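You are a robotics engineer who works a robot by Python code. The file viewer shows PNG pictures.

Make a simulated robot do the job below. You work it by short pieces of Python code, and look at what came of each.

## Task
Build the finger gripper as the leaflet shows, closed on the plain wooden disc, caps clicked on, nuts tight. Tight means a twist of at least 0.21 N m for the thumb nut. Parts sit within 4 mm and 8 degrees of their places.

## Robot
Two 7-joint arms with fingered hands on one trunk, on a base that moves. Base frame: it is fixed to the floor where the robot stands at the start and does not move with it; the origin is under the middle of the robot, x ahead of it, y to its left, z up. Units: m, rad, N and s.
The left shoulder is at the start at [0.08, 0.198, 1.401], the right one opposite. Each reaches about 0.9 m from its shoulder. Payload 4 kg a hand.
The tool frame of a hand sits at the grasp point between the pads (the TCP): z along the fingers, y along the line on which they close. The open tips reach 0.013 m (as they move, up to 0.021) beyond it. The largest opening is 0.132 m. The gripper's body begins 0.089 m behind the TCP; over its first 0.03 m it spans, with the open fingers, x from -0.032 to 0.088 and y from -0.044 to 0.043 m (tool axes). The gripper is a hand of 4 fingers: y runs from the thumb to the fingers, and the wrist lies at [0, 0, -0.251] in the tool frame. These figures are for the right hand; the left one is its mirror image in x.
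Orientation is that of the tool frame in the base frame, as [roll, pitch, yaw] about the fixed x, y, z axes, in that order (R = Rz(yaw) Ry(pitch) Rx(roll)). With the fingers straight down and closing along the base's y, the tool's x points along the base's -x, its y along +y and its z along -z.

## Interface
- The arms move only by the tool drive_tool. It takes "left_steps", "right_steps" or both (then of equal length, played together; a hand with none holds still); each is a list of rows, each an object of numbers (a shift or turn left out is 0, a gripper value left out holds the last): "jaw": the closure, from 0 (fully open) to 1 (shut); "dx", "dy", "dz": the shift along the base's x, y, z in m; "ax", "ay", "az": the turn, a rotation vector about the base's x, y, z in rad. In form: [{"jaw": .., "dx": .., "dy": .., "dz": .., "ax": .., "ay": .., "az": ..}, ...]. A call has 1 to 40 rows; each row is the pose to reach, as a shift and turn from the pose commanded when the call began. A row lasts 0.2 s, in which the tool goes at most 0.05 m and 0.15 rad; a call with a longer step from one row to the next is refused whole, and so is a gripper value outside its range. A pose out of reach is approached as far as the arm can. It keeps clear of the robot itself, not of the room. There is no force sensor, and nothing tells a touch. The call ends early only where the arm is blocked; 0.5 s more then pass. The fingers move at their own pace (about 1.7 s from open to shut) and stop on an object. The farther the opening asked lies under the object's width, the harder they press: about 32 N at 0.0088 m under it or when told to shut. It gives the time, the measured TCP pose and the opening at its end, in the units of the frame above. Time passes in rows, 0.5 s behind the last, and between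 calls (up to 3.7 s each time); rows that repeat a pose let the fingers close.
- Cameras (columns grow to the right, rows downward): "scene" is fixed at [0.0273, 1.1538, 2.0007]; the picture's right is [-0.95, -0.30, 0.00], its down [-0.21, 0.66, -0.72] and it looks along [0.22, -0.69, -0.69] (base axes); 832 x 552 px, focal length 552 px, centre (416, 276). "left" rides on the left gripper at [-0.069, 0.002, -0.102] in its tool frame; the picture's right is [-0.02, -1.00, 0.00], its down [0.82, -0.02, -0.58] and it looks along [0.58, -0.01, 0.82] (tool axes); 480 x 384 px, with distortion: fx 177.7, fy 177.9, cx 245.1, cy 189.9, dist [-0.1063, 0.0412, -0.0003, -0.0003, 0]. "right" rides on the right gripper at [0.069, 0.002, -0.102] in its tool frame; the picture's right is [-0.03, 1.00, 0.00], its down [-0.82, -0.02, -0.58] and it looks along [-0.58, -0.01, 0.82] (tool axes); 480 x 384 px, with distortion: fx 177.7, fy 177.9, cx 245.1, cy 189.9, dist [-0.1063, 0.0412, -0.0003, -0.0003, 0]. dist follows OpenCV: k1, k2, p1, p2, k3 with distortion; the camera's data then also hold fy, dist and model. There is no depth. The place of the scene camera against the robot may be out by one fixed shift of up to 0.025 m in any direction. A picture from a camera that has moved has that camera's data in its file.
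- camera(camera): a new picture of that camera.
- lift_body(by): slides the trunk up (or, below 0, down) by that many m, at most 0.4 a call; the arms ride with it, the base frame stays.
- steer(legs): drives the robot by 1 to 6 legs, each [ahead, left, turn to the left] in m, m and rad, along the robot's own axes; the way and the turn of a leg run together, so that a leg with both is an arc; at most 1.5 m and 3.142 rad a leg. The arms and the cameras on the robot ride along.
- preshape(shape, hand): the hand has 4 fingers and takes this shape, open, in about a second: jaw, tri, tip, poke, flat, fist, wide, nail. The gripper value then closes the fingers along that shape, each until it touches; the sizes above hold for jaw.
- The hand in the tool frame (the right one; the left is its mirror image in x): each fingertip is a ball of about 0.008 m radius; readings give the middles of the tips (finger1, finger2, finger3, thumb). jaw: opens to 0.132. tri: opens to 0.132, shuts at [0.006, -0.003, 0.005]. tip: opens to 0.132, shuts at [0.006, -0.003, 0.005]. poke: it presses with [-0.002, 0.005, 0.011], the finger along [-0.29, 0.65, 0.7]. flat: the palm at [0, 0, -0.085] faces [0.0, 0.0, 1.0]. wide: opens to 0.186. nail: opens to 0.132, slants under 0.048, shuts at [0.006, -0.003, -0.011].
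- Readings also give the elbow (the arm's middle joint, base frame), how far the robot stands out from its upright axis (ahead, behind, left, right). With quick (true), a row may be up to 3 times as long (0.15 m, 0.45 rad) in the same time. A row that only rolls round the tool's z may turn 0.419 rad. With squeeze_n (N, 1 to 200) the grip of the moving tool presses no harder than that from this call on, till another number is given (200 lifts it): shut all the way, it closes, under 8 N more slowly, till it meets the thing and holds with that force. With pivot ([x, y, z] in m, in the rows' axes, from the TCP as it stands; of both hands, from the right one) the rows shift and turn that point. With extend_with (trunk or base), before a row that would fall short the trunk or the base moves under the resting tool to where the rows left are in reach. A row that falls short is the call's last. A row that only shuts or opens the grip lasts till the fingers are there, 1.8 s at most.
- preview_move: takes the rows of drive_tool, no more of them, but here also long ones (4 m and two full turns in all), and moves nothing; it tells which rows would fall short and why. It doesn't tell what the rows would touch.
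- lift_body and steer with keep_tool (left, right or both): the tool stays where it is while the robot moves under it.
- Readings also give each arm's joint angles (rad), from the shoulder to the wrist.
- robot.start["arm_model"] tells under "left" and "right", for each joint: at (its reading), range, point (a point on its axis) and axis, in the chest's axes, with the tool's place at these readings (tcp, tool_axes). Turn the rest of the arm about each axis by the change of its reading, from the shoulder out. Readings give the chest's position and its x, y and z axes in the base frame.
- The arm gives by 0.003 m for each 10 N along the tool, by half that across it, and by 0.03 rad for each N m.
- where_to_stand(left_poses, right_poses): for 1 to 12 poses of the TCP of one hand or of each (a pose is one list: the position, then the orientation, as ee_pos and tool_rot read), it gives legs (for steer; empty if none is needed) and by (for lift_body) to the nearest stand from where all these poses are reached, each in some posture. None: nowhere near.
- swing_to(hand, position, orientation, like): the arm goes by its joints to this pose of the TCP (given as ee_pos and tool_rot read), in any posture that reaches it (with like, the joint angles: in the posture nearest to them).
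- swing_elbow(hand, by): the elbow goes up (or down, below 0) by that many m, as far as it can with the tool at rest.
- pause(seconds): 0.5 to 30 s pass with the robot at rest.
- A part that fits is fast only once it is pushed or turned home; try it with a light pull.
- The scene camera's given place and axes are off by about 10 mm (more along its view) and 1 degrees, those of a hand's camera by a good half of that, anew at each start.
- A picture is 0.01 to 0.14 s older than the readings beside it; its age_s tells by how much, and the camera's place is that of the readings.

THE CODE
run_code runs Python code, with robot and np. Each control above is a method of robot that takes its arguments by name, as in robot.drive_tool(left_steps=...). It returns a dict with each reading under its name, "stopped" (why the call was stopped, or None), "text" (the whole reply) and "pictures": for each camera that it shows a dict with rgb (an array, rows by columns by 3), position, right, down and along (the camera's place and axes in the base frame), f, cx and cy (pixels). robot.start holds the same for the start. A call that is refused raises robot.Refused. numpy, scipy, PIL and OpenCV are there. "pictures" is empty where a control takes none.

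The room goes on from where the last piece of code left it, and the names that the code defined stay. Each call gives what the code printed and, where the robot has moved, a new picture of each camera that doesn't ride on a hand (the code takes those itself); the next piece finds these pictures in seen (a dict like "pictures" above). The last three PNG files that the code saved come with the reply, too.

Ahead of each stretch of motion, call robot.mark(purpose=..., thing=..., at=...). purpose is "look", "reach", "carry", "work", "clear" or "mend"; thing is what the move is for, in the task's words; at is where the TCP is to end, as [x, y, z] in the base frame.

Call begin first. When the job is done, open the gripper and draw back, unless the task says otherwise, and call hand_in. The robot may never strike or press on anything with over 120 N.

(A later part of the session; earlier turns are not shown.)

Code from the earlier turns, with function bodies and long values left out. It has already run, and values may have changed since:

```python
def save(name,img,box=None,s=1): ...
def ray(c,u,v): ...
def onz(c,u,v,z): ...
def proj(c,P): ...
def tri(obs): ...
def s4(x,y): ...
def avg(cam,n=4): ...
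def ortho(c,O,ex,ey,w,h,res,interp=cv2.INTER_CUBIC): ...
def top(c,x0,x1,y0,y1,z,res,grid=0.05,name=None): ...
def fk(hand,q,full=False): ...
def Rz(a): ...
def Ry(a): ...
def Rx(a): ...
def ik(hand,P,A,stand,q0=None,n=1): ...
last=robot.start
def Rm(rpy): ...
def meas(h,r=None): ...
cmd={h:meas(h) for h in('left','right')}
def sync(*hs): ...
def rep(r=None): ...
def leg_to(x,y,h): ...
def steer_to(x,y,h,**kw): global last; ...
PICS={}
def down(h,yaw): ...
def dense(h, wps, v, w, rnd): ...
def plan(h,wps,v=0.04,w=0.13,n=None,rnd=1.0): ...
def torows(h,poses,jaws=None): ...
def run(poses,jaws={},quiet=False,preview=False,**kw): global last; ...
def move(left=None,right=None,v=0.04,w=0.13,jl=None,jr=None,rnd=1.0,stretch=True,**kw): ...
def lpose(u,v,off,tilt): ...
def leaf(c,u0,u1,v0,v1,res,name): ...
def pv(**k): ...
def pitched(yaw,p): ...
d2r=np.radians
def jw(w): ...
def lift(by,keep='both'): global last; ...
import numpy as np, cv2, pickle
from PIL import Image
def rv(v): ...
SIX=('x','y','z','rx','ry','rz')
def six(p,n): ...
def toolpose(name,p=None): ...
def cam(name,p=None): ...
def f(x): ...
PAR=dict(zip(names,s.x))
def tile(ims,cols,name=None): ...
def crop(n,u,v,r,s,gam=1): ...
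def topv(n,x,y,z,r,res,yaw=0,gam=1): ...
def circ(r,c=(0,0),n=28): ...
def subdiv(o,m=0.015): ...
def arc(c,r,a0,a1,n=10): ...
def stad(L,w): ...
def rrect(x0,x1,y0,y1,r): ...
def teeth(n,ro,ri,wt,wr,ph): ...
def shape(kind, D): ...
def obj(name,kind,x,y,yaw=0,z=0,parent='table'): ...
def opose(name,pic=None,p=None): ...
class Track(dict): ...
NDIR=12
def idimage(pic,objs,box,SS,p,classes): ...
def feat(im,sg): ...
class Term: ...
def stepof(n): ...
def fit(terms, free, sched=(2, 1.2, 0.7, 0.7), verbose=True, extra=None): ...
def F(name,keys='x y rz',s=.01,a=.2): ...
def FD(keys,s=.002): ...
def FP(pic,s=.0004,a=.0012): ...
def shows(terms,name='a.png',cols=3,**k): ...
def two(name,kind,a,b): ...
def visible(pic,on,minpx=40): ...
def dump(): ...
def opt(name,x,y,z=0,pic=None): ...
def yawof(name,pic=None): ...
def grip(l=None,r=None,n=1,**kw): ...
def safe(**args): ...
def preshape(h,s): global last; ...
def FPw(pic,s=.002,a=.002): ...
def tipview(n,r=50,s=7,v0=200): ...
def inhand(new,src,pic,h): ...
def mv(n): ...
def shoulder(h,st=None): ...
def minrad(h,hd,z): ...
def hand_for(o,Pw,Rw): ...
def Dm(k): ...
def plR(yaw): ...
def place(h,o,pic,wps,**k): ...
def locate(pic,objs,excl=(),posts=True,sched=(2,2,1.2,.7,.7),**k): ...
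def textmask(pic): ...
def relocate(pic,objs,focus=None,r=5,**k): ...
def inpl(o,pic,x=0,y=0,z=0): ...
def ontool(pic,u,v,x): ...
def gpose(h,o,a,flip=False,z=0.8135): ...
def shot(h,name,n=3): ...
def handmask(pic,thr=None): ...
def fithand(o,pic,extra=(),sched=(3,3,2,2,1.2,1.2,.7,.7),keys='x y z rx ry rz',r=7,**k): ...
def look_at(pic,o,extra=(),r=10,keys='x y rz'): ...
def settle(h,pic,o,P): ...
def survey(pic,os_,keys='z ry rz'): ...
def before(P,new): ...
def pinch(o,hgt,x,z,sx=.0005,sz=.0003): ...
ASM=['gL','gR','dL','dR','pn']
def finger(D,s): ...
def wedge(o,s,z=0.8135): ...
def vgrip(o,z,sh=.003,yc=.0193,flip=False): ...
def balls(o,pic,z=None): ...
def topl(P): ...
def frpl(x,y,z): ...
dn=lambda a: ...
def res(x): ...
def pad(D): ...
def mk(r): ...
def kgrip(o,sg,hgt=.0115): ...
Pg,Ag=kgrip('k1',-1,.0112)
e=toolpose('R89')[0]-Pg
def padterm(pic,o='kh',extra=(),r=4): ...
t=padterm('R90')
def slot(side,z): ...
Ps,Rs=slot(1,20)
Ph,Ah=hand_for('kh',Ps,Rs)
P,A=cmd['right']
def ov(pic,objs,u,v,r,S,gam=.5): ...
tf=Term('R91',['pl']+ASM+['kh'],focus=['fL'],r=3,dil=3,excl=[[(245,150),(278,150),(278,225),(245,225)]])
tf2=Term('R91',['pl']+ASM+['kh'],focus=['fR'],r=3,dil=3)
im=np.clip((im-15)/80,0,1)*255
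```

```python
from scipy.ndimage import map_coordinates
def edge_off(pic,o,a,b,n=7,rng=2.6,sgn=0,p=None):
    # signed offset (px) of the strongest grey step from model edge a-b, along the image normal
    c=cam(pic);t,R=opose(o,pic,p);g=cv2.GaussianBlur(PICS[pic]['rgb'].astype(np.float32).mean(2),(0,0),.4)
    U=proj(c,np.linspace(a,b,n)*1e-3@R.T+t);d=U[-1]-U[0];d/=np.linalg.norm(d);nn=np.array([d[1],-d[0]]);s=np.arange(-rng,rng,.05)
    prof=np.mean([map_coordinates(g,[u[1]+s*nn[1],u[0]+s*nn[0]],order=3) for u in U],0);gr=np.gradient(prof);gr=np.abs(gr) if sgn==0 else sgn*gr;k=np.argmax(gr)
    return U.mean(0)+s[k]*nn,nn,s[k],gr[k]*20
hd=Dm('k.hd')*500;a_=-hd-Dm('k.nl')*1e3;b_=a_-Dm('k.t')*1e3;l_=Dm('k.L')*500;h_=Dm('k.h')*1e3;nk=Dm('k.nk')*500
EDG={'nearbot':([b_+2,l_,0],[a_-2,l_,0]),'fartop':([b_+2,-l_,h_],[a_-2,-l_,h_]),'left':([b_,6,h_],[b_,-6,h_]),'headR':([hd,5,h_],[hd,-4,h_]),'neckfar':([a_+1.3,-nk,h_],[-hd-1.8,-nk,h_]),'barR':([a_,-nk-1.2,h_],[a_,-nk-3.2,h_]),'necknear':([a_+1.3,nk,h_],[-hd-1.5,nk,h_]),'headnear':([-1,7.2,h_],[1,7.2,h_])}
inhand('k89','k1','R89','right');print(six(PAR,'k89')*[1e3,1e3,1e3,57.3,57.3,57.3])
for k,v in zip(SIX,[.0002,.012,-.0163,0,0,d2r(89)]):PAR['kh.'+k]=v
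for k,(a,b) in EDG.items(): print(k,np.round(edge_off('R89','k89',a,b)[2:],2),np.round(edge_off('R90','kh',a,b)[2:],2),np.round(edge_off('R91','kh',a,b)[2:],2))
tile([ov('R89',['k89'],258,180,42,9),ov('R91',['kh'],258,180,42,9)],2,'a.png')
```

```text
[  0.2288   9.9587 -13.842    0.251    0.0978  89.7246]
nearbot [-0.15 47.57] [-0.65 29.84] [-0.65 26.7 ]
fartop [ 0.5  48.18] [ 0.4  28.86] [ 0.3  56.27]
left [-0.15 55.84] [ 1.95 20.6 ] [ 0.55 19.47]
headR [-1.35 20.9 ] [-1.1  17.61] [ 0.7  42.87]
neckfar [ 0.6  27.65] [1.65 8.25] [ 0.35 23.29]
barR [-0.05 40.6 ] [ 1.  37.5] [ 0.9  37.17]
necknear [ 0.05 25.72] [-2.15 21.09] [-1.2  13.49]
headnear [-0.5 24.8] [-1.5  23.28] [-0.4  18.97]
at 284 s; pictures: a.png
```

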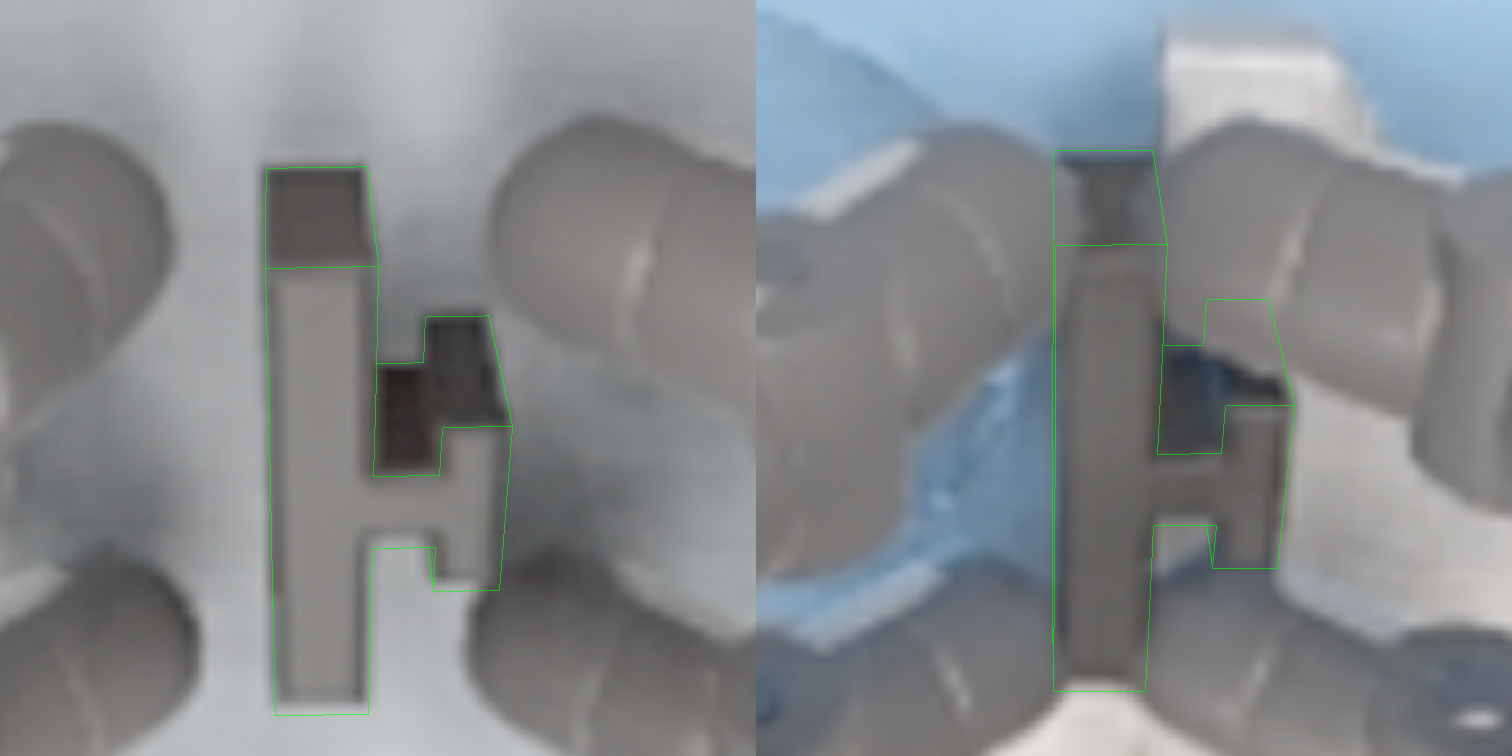

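```python
for k,v in zip(SIX,[.0006,.01255,-.0166,0,0,d2r(89)]):PAR['kh.'+k]=v
print(inpl('kh','R91'))
Ps,Rs=slot(1,16.5);Ps2,_=slot(1,14.0)
place('right','kh','R91',[(Ps,Rs,.002),(Ps2,Rs,.0015)],quiet=True,rnd=.5)
def padcheck(n,side):
    shot('right',n);locate(n,ASM+['kh'])
    f='fL' if side>0 else 'fR'
    tf=Term(n,['pl']+ASM+['kh'],focus=[f],r=3,dil=3,excl=[[(245,150),(278,150),(278,225),(245,225)]] if side>0 else [[(232,150),(265,150),(265,225),(232,225)]]);fit([tf],F(f,'x y rz',s=.001,a=.01),sched=(1.5,1.2,.7,.7))
    print('pad',inpl('kh',n),'slot',topl(slot(side,15)[0]),'err',np.round((toolpose(n)[0]-cmd['right'][0])*1e3,1))
    print({k:np.round(edge_off(n,'kh',a,b)[2],2) for k,(a,b) in EDG.items()})
    tile([crop(n,255,175,45,8,.5),ov(n,['kh',f],255,175,45,8)],2,'a.png')
padcheck('R92',1)
```

```text
(array([-122.33,   44.61,   17.1 ]), array([ 0.44,  0.21, 91.24]))
R92 corr [-0.1  1.1 -0.9 -1.9  0.7 -0.3] [0.65, 0.7]
fL.x=-69.00(0.09|0.02) fL.y=54.00(0.35|-0.15) fL.rz=90.52(0.25|-0.14)
q [('R92', 0.61)]
pad (array([-120.15,   43.74,   13.54]), array([-0.48, -0.05, 90.01])) slot [-120.5762   43.7142   15.    ] err [ 0.5 -0.1 -0.5]
{'nearbot': np.float64(-0.35), 'fartop': np.float64(0.45), 'left': np.float64(-0.4), 'headR': np.float64(-0.3), 'neckfar': np.float64(0.45), 'barR': np.float64(0.05), 'necknear': np.float64(-0.95), 'headnear': np.float64(-0.15)}
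at 285 s; pictures: scene, a.png
```

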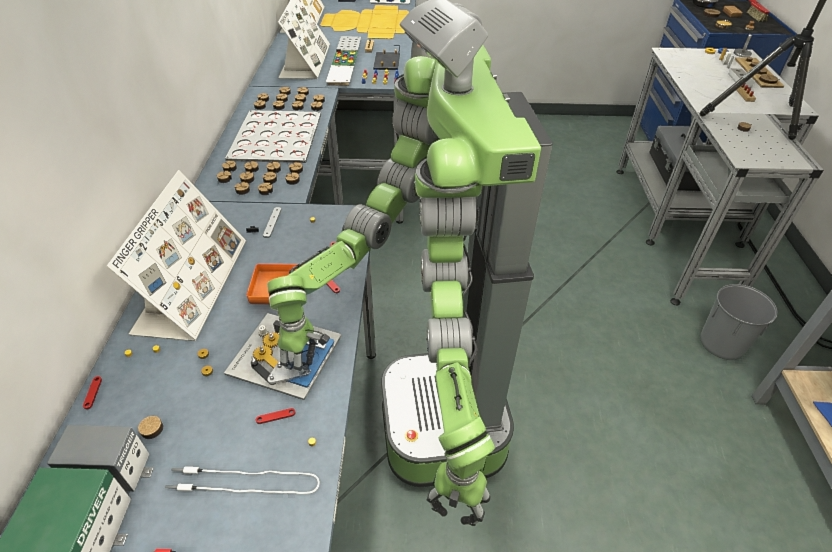

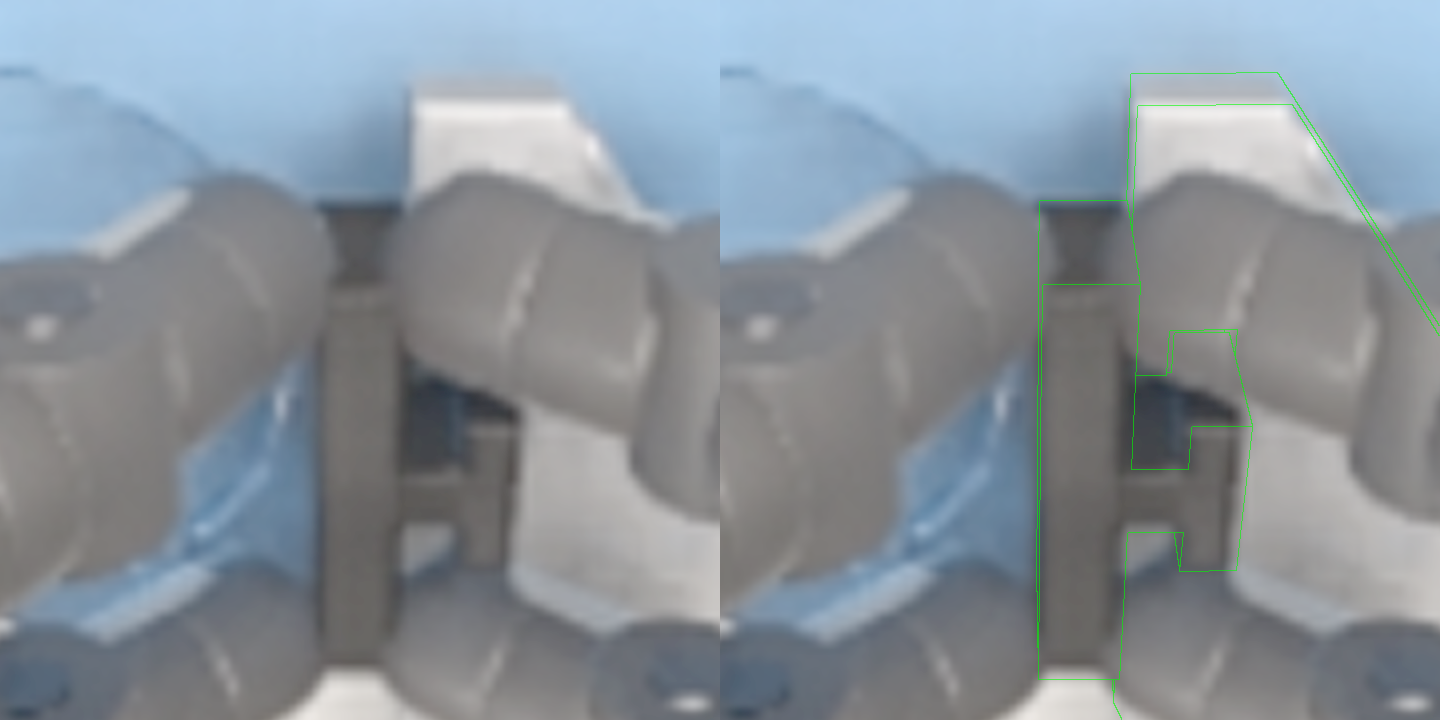

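```python
P,A=cmd['right']
safe(right=[(P+[-.0003,0,-.0015],A,.002)],quiet=True,rnd=.3)
robot.mark(purpose='clear',thing='pad',at=[float(x) for x in P+[0,0,.02]])
grip(r=jw(.021),n=2,quiet=True)
P,A=cmd['right'];safe(right=[(P+[0,0,.012],A,.012)],quiet=True)
shot('right','R93');locate('R93',ASM)
p_=topl(slot(1,7)[0]);obj('kL','pad',p_[0]*1e-3,p_[1]*1e-3,d2r(90),.007,'pl')
t=Term('R93',['pl']+ASM+['kL'],focus='kL',r=4,hand=False);fit([t],{**F('kL','x y z rz'),'kL.x':(p_[0]*1e-3,.0005)},sched=(2,1.2,.7,.7))
tile([crop('R93',255,165,50,7,.6),t.show(S=8,gam=.6)],2,'a.png')
```

```text
R93 corr [-0.3  0.3 -1.1 -0.2  0.9 -0.3] [0.68, 0.69]
kL.x=-120.87(0.14|0.09) kL.y=43.81(0.07|0.08) kL.z=9.55(0.23|-0.14) kL.rz=90.02(0.23|0.17)
q [('R93', 0.79)]
at 288 s; pictures: scene, a.png
```

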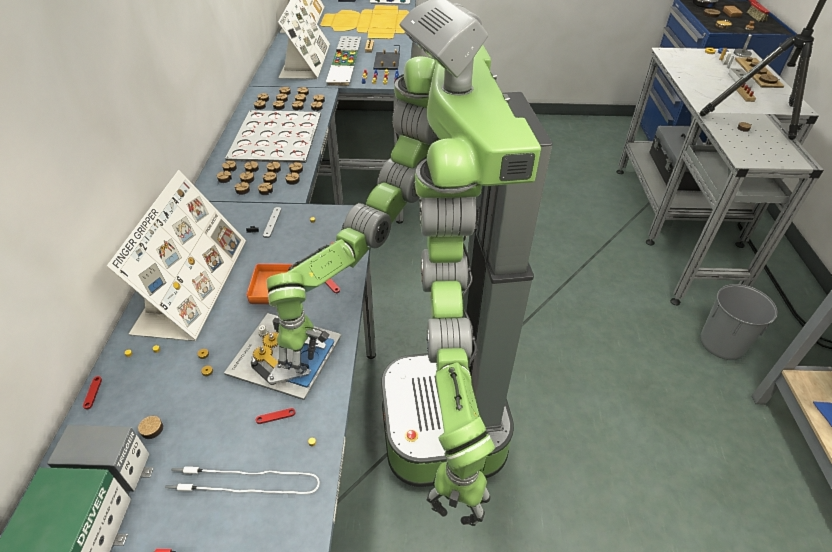

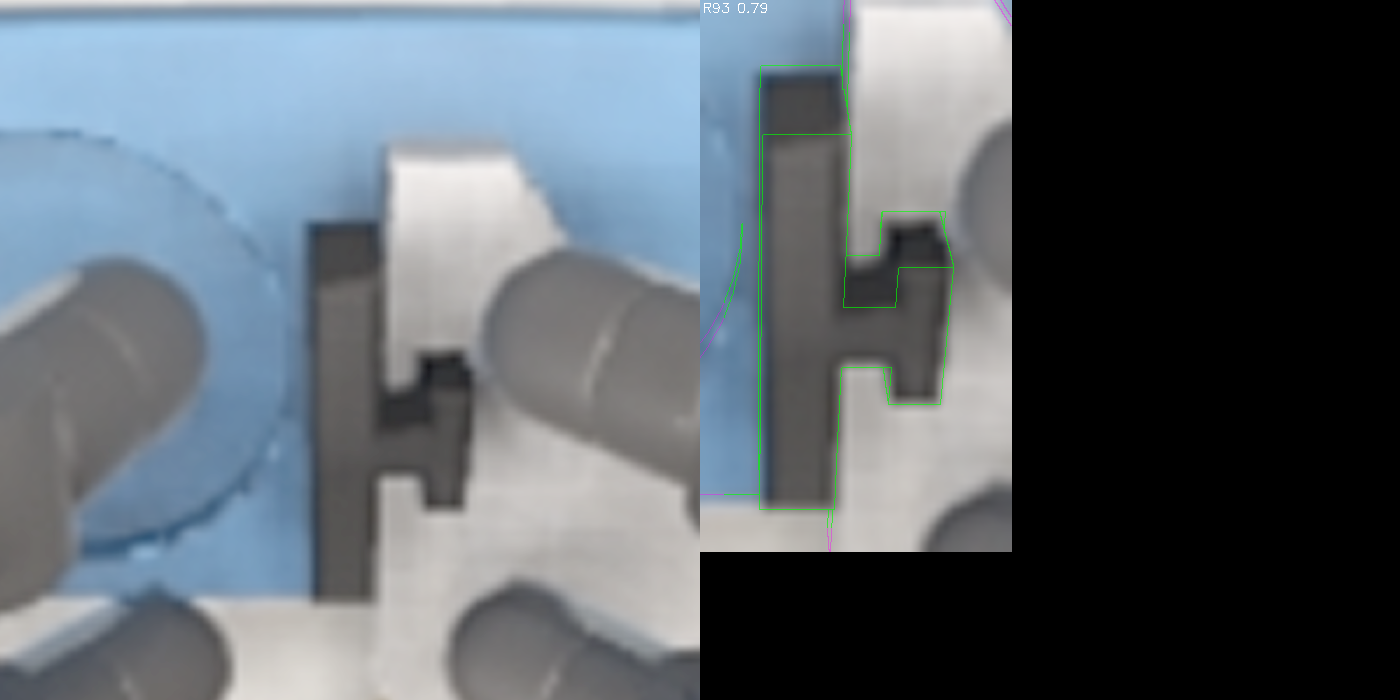

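```python
ASM.append('kL')
t0=Term('R93',['pl']+ASM,focus=['fL','fR','pl:palm'],r=3,dil=5,excl=[textmask('R93')]);t=Term('R93',['pl']+ASM,focus='kL',r=4,hand=False)
fit([t0,t],{**FP('R93',.002,.002),**F('kL','x y z rz'),**F('fL','x y rz',.0005,.01)},sched=(1.5,1.2,.7,.7,.7),verbose=2)
tile([t0.show(S=3,gam=.8),t.show(S=8,gam=.6)],2,'a.png')
```

```text
R93.x=-0.28(0.09|-0.01) R93.y=0.36(0.13|0.02) R93.z=-1.25(0.14|0.01) R93.rx=-0.04(0.08|-0.01) R93.ry=0.04(0.08|-0.00) R93.rz=-0.01(0.05|0.01) kL.x=-120.57(0.15|-0.02) kL.y=43.91(0.13|-0.01) kL.z=8.89(0.26|-0.09) kL.rz=90.41(0.20|0.17) fL.x=-68.38(0.16|0.13) fL.y=53.92(0.26|0.13) fL.rz=90.42(0.23|0.13)
q [('R93', 0.74), ('R93', 0.82)]
at 288 s; pictures: a.png
```

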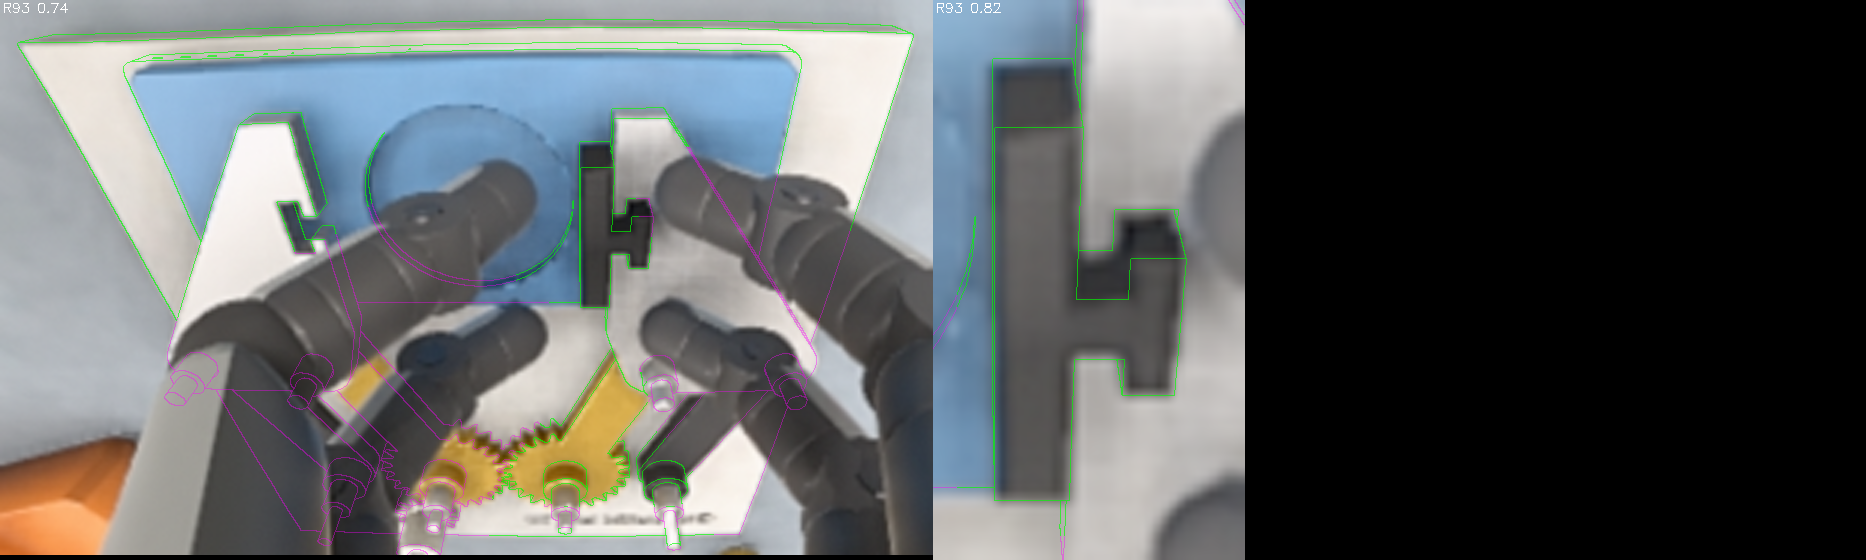

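```python
PAR['#bl.x0']=-.158;PAR['#bl.h']=.0075;PAR['#bl.x1']=-.0875
def palmT(n,objs,r): return Term(n,['pl']+objs,focus='pl:palm',r=r,dil=7,SS=3,excl=[textmask(n)],sd=.07)
A5=['gL','gR','dL','dR','pn']
VV=[('R93',ASM),('R87',A5+['fL','fR']),('R77',A5+['fL']),('R71',A5+['fL']),('L29',A5),('R51',A5[:4])]
TT=[palmT(n,o,4) for n,o in VV]+[Term(n,['pl']+o,focus='pl:posts',r=3,dil=3,sd=.2) for n,o in VV]
fr=FD('bl.x0 bl.x1 bl.w bl.h rec.x rec.r rec.d pl.x0 pl.w')
for n,o in VV: fr.update(FP(n,.0015,.002))
fit(TT,fr,sched=(2,1.5,1.2,.7,.7))
tile([t.show(size=750,gam=.8) for t in TT[:4]],2,'a.png')
```

```text
#bl.x0=-159.73(0.08|-0.00) #bl.x1=-88.30(0.09|-0.02) #bl.w=79.82(0.12|0.01) #bl.h=7.84(0.11|-0.04) #rec.x=-121.82(0.07|0.01) #rec.r=27.30(0.06|0.01) #rec.d=4.46(0.18|-0.12) #pl.x0=-164.66(0.07|0.02) #pl.w=109.26(0.06|0.01)
q [('R93', 0.79), ('R87', 0.7), ('R77', 0.61), ('R71', 0.7), ('L29', 0.57), ('R51', 0.59), ('R93', 0.67), ('R87', 0.6), ('R77', 0.47), ('R71', 0.65), ('L29', 0.69), ('R51', 0.55)]
at 288 s; pictures: a.png
```

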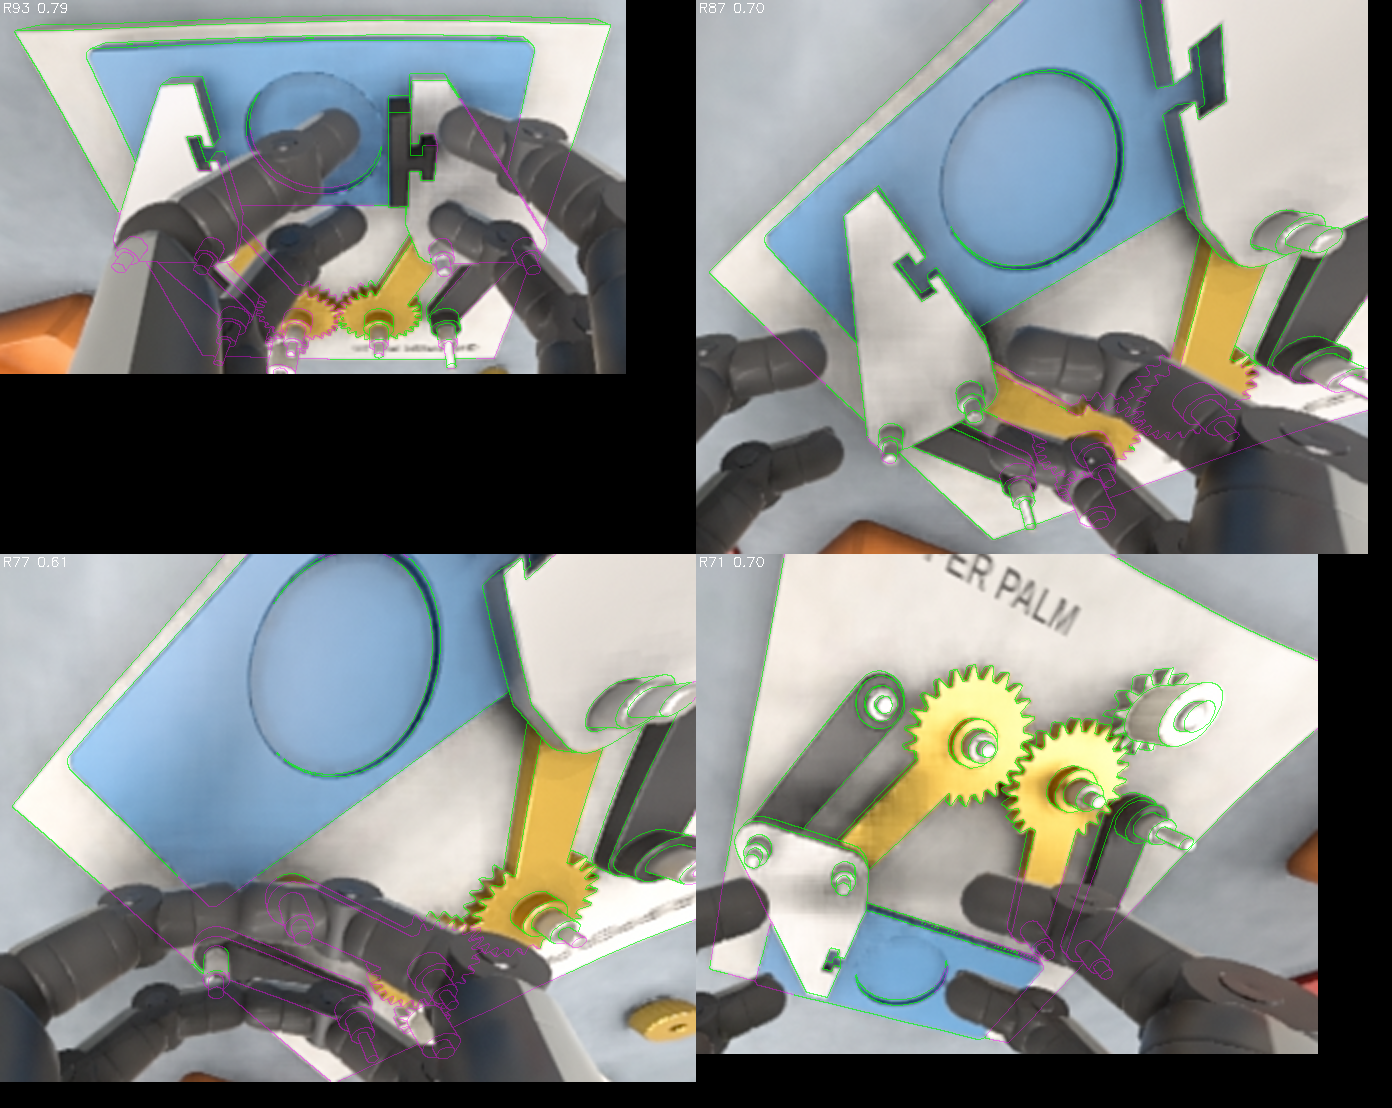

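```python
print(ontool('R88',318,164,.026),ontool('R88',380,201,.028))
PAR['kL.z']=.008;PAR['fL.z']=PAR['fR.z']=.008;dump()
Pg,Ag=kgrip('k2',1,.0115);print(Pg)
robot.mark(purpose='reach',thing='pad',at=[float(x) for x in Pg])
P,A=cmd['right']
W=[(P+[.005,-.01,.035],A,.03),([.72,.2,.91],dn(6)),([.88,.0,.90],dn(16)),(Pg+[-.012,-.008,.04],Ag)]
safe(right=W,v=.048,rnd=1.5,jr=jw(.021))
shot('right','R94');t=look_at('R94','k2',r=8)
tile([cv2.resize(PICS['R94']['rgb'],None,fx=2,fy=2,interpolation=cv2.INTER_CUBIC),t.show(S=6,gam=.5)],2,'a.png')
```

```text
[ 0.026   0.0338 -0.0108] [ 0.028   0.0457 -0.0442]
[ 0.9893 -0.0546  0.8367]
t 291.6 stopped None base [0.2743, 0.0132, 0.445] chest z 1.2894
  left [0.0978 0.6648 0.9019] rot [3.139, -0.001, 1.512] w 0.0278 err mm [1.6 0.4 0.4] deg [ 0.06  0.05 -0.06] q [1.48, 0.07, 0.955, 0.955, 1.073, -2.606, -0.915]
  right [ 0.9781 -0.0639  0.8782] rot [3.14, 0.007, -2.741] w 0.022 err mm [ 0.8 -1.3  1.5] deg [ 0.24 -0.33  0.02] q [0.328, 0.429, 0.784, 0.536, 2.389, 2.166, 0.534]
k2 [993. -61.] yaw -66.9 dz -0.9 q 0.76
at 292 s; pictures: scene, a.png
```

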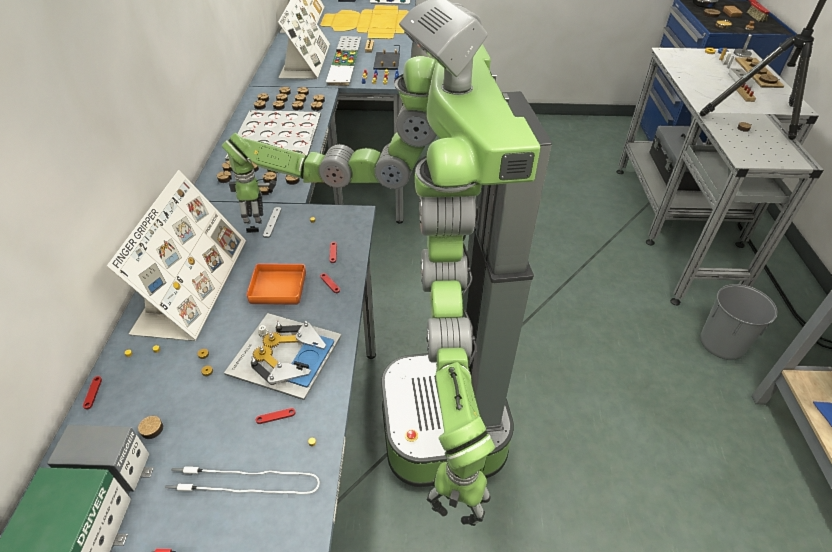

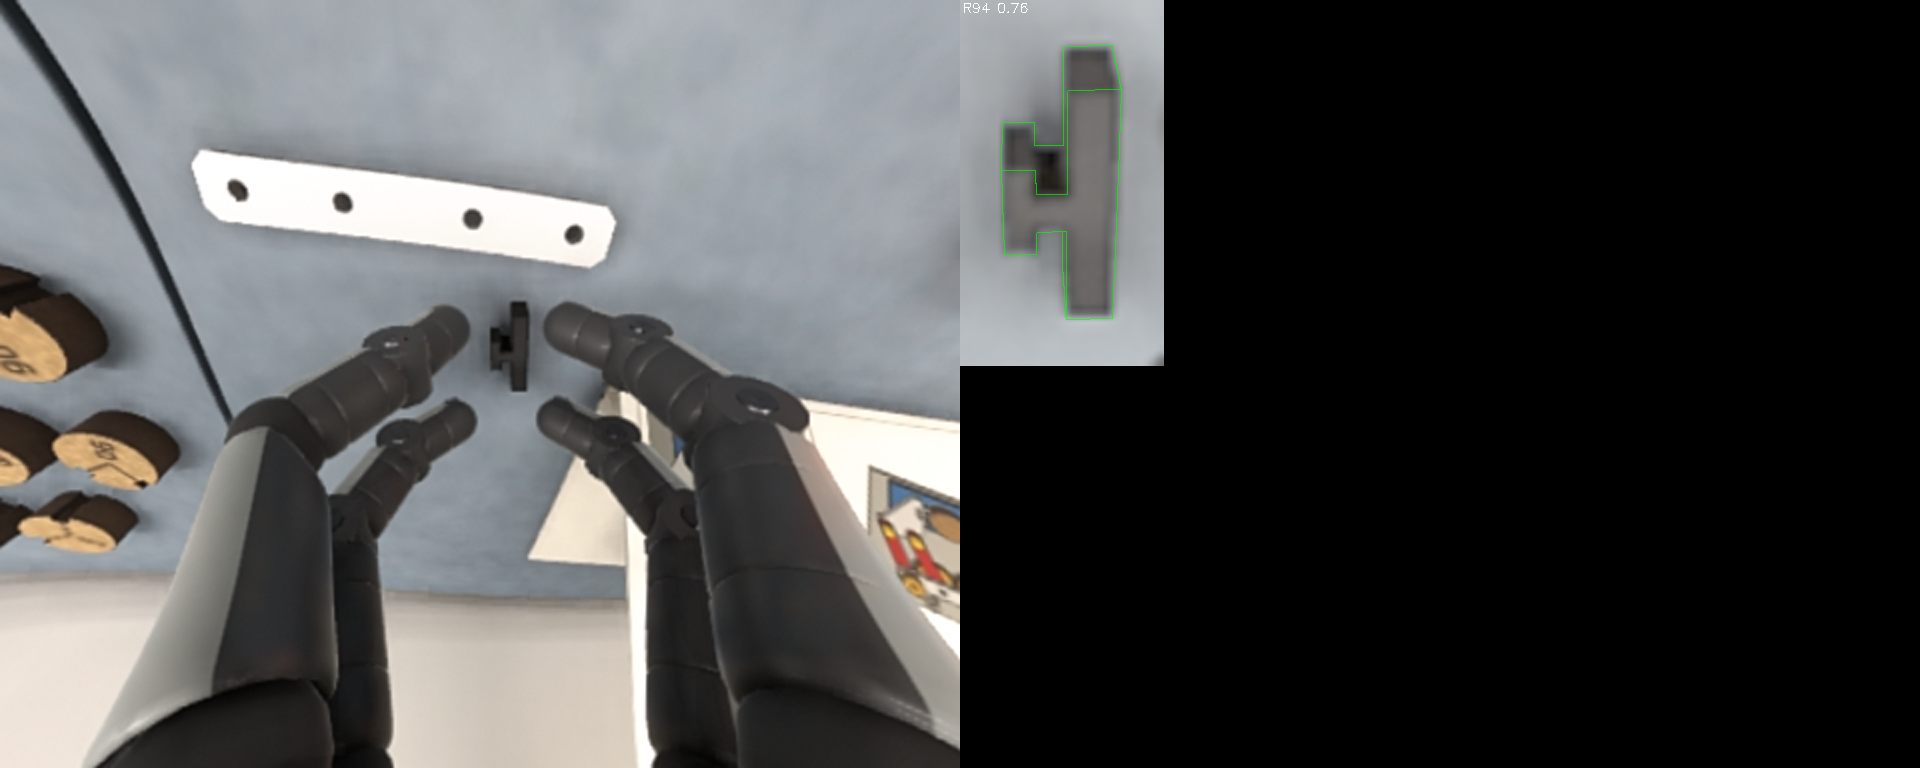

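```python
Pg,Ag=kgrip('k2',1,.0118)
safe(right=[(Pg+[0,0,.018],Ag,.015),(Pg,Ag,.01)],rnd=.8,quiet=True)
settle('right','R95','k2',Pg);e=toolpose('R95')[0]-Pg
assert np.linalg.norm(e[:2])<.0022
run({'right':[(cmd['right'][0]-e*[1,1,.7],Ag)]*5},{'right':[1.]*5},squeeze_n=6,quiet=True)
print(last['right_width'],last['right_fingertips'])
shot('right','R96');inhand('k95','k2','R95','right');inhand('kh','k2','R95','right');PAR['kh.x']=0.0003;PAR['kh.y']=-.009;PAR['kh.z']=-.0166;PAR['kh.rx']=PAR['kh.ry']=0
print(six(PAR,'k95')*[1e3,1e3,1e3,57.3,57.3,57.3],[ (n,PICS[n]['P'][2],PICS[n]['cmd'][0][2],PAR.get(n+'.z')) for n in('R94','R95','R96')])
t=padterm('R96');fit([t],F('kh','x y rz'),sched=(2,1.2,.7,.7))
tile([ov('R95',['k95'],252,180,42,9),ov('R96',['kh'],252,180,42,9)],2,'a.png')
```

```text
tcp-aim [ 1.3  1.1 -2.4] part in hand [ -1.6 -11.2 -14.4] tips z [0.0064, 0.0046, 0.0057, 0.0049] w 0.022
0.0039 [[0.0183, 0.0099, 0.0049], [-0.0182, 0.0092, 0.006], [-0.0174, -0.0103, 0.0044], [0.0178, -0.0091, 0.0055]]
[ -1.5651 -11.2496 -14.3906   0.2534  -0.1787 -89.7701] [('R94', np.float64(0.8782), np.float64(0.8766789086644807), -0.0008656501023200799), ('R95', np.float64(0.837), np.float64(0.8369789086644808), -0.002402792528764033), ('R96', np.float64(0.8393), np.float64(0.8386460994997522), None)]
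kh.x=0.47(0.08|0.05) kh.y=-9.79(0.06|-0.09) kh.rz=-90.71(0.25|0.11)
q [('R96', 0.3)]
at 294 s; pictures: scene, a.png
```

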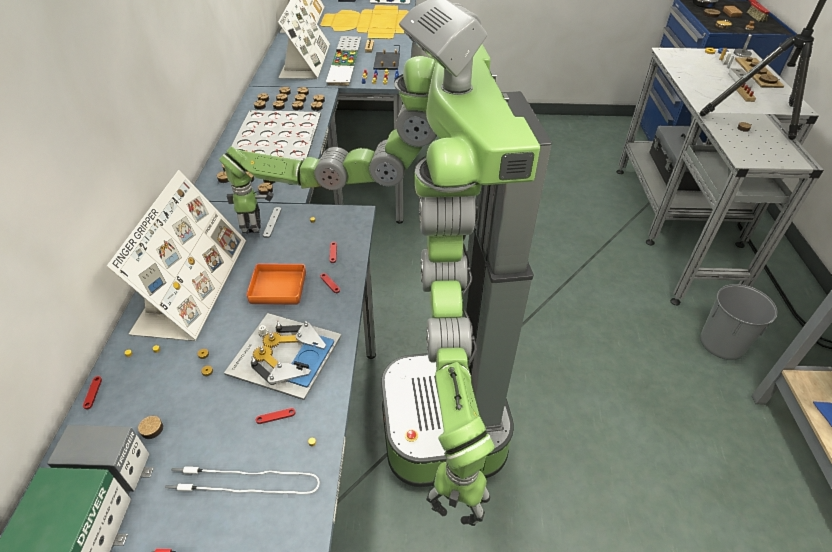

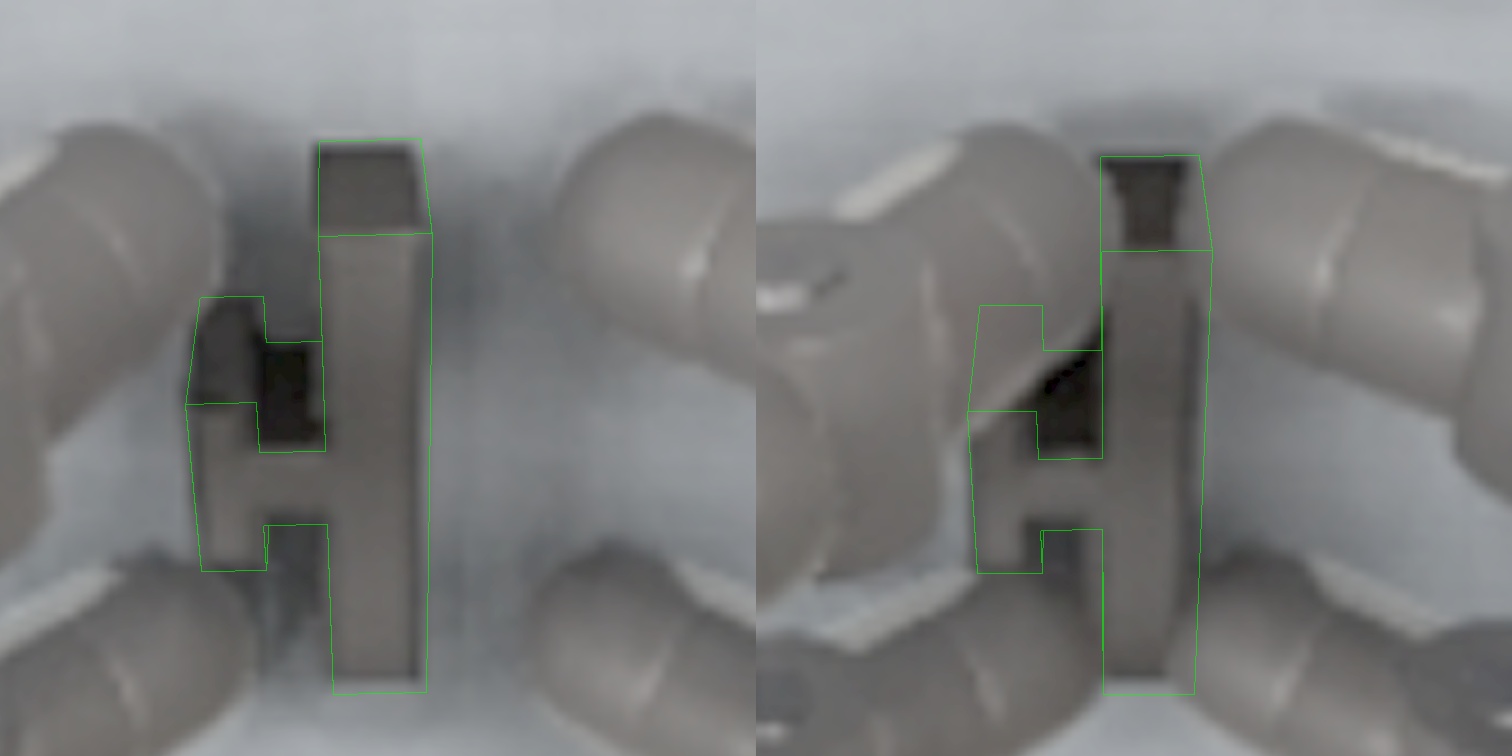

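```python
PAR['kh.y']=-.0102
Ps,Rs=slot(-1,21);Ph,Ah=hand_for('kh',Ps,Rs);print(topl(Ps),Ph)
robot.mark(purpose='carry',thing='pad',at=[float(x) for x in Ph-[0,0,.01]])
P,A=cmd['right']
safe(right=[(P+[-.003,-.002,.02],A,.012),([.90,-.02,.895],dn(18),.035),([.74,.16,.905],dn(8)),(Ph+[.02,-.04,.035],Ah),(Ph+[0,0,.014],Ah,.03),(Ph,Ah,.012)],v=.045,rnd=1.2)
def EDGs(side):
    s=side;return {'nearbot':([b_+2,s*l_,0],[a_-2,s*l_,0]),'fartop':([b_+2,-s*l_,h_],[a_-2,-s*l_,h_]),'left':([b_,6,h_],[b_,-6,h_]),'headR':([hd,3*s,h_],[hd,-4*s,h_]),'neckfar':([a_+1.3,-s*nk,h_],[-hd-1.8,-s*nk,h_]),'barR':([a_,-s*(nk+1.2),h_],[a_,-s*(nk+3.2),h_])}
EDG=EDGs(-1)
padcheck('R97',-1)
for k,(a,b) in EDG.items(): print(k,np.round(edge_off('R97','kh',a,b)[1],1),np.round(edge_off('R97','kh',a,b)[2:],2))
```

```text
[-120.3298  -44.654    21.    ] [0.5722 0.3467 0.8685]
t 298.4 stopped None base [0.2743, 0.0132, 0.445] chest z 1.2909
  left [0.098  0.6648 0.9019] rot [3.141, -0.001, 1.512] w 0.0278 err mm [1.8 0.4 0.4] deg [ 0.07  0.17 -0.06] q [1.478, 0.065, 0.953, 0.962, 1.068, -2.602, -0.918]
  right [0.5721 0.3476 0.8675] rot [-3.14, -0.002, 3.137] w 0.0033 err mm [-0.1  0.9 -1. ] deg [-0.09  0.12  0.21] q [-0.836, 0.276, 0.609, 1.03, 2.185, 2.466, 1.902]
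R97 corr [ 0.6 -0.  -0.5  1.5  1.1 -1. ] [0.7, 0.71]
fR.x=-68.84(0.08|-0.00) fR.y=-53.28(0.17|0.12) fR.rz=-89.14(0.15|0.04)
q [('R97', 0.83)]
pad (array([-119.79,  -43.77,   19.44]), array([ -0.18,  -0.01, -89.63])) slot [-120.6434  -44.241    15.    ] err [ 0.6  0.9 -1.6]
{'nearbot': np.float64(0.25), 'fartop': np.float64(-0.7), 'left': np.float64(0.15), 'headR': np.float64(0.15), 'neckfar': np.float64(-0.9), 'barR': np.float64(-1.8)}
nearbot [0. 1.] [ 0.25 21.93]
fartop [0. 1.] [-0.7  59.03]
left [-1. -0.] [ 0.15 25.06]
headR [ 1.  -0.1] [ 0.15 34.58]
neckfar [0. 1.] [-0.9  32.12]
barR [ 1. -0.] [-1.8  31.58]
at 298 s; pictures: scene, a.png
```

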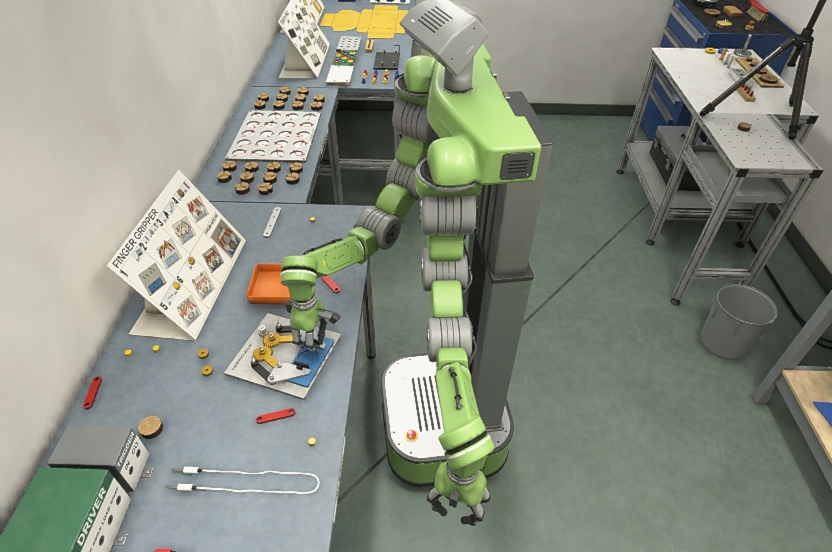

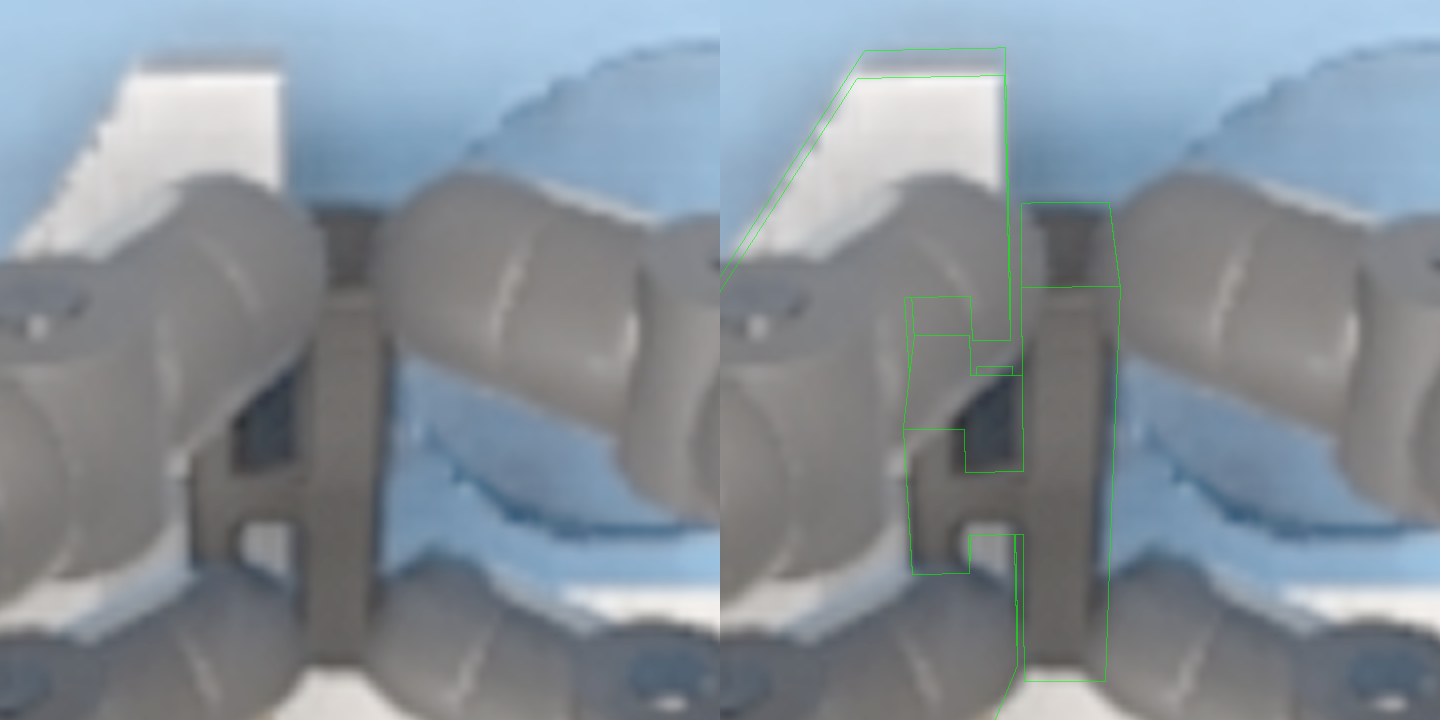

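```python
PAR['kh.x']=.00035;PAR['fR.rz']=d2r(-89.4);PAR['fR.y']=-.0536
Ps,Rs=slot(-1,16.8);Ps2,_=slot(-1,14.0)
place('right','kh','R97',[(Ps,Rs,.002),(Ps2,Rs,.0015)],quiet=True,rnd=.5)
padcheck('R98',-1)
```

```text
R98 corr [-0.1  0.8 -1.2  1.5  0.8 -2.4] [0.7, 0.71]
fR.x=-68.70(0.08|0.00) fR.y=-53.21(0.25|0.00) fR.rz=-89.17(0.23|-0.03)
q [('R98', 0.8)]
pad (array([-120.85,  -44.16,   13.89]), array([ -0.16,  -0.01, -89.71])) slot [-120.5026  -44.1401   15.    ] err [-0.1  0.2 -0.1]
{'nearbot': np.float64(0.4), 'fartop': np.float64(-0.85), 'left': np.float64(-0.15), 'headR': np.float64(-0.15), 'neckfar': np.float64(-0.75), 'barR': np.float64(-1.75)}
at 300 s; pictures: scene, a.png
```

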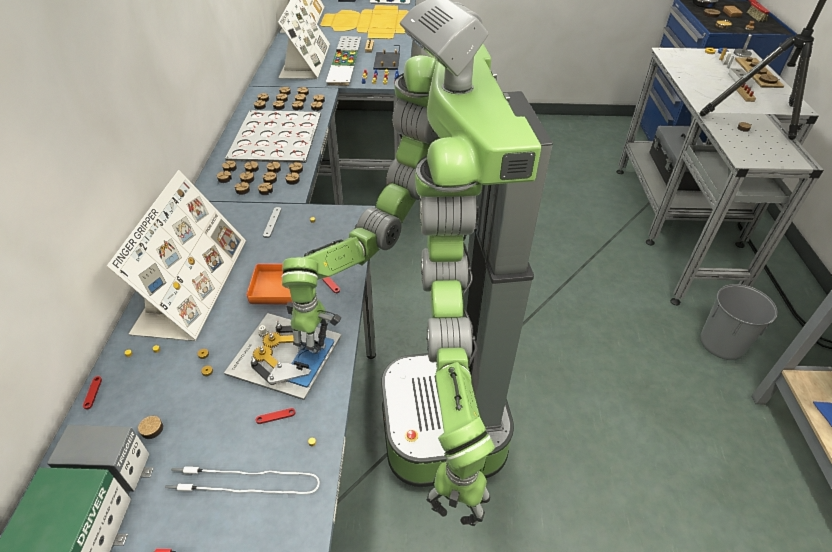

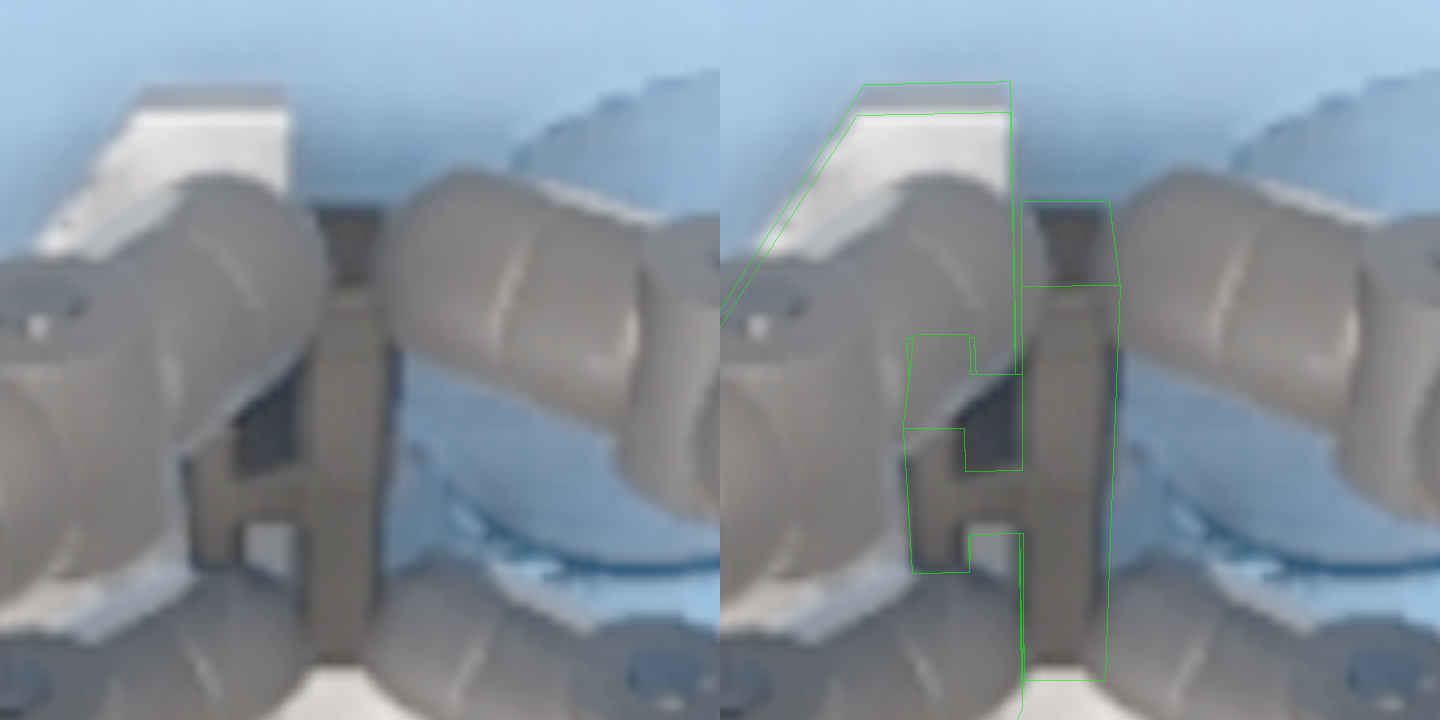

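```python
P,A=cmd['right']
safe(right=[(P+[.0002,0,-.0018],A,.002)],quiet=True,rnd=.3)
robot.mark(purpose='clear',thing='pad',at=[float(x) for x in P+[0,0,.02]])
grip(r=jw(.021),n=2,quiet=True)
P,A=cmd['right'];safe(right=[(P+[0,0,.016],A,.016)],quiet=True)
shot('right','R99');locate('R99',ASM)
p_=topl(slot(-1,7)[0]);obj('kR','pad',p_[0]*1e-3,p_[1]*1e-3,d2r(-89.5),.008,'pl');ASM.append('kR')
t=Term('R99',['pl']+ASM,focus='kR',r=4,hand=False);fit([t],{**F('kR','x y z rz'),'kR.x':(p_[0]*1e-3,.0003)},sched=(2,1.2,.7,.7))
tile([crop('R99',270,165,90,4,.7),t.show(S=8,gam=.6)],2,'a.png');dump()
```

```text
R99 corr [ 1.1  0.8 -1.6 -0.   0.3 -2.1] [0.7, 0.68]
kR.x=-120.55(0.18|-0.15) kR.y=-45.22(0.06|0.02) kR.z=9.31(0.31|0.22) kR.rz=-88.98(0.21|0.17)
q [('R99', 0.68)]
at 303 s; pictures: scene, a.png
```

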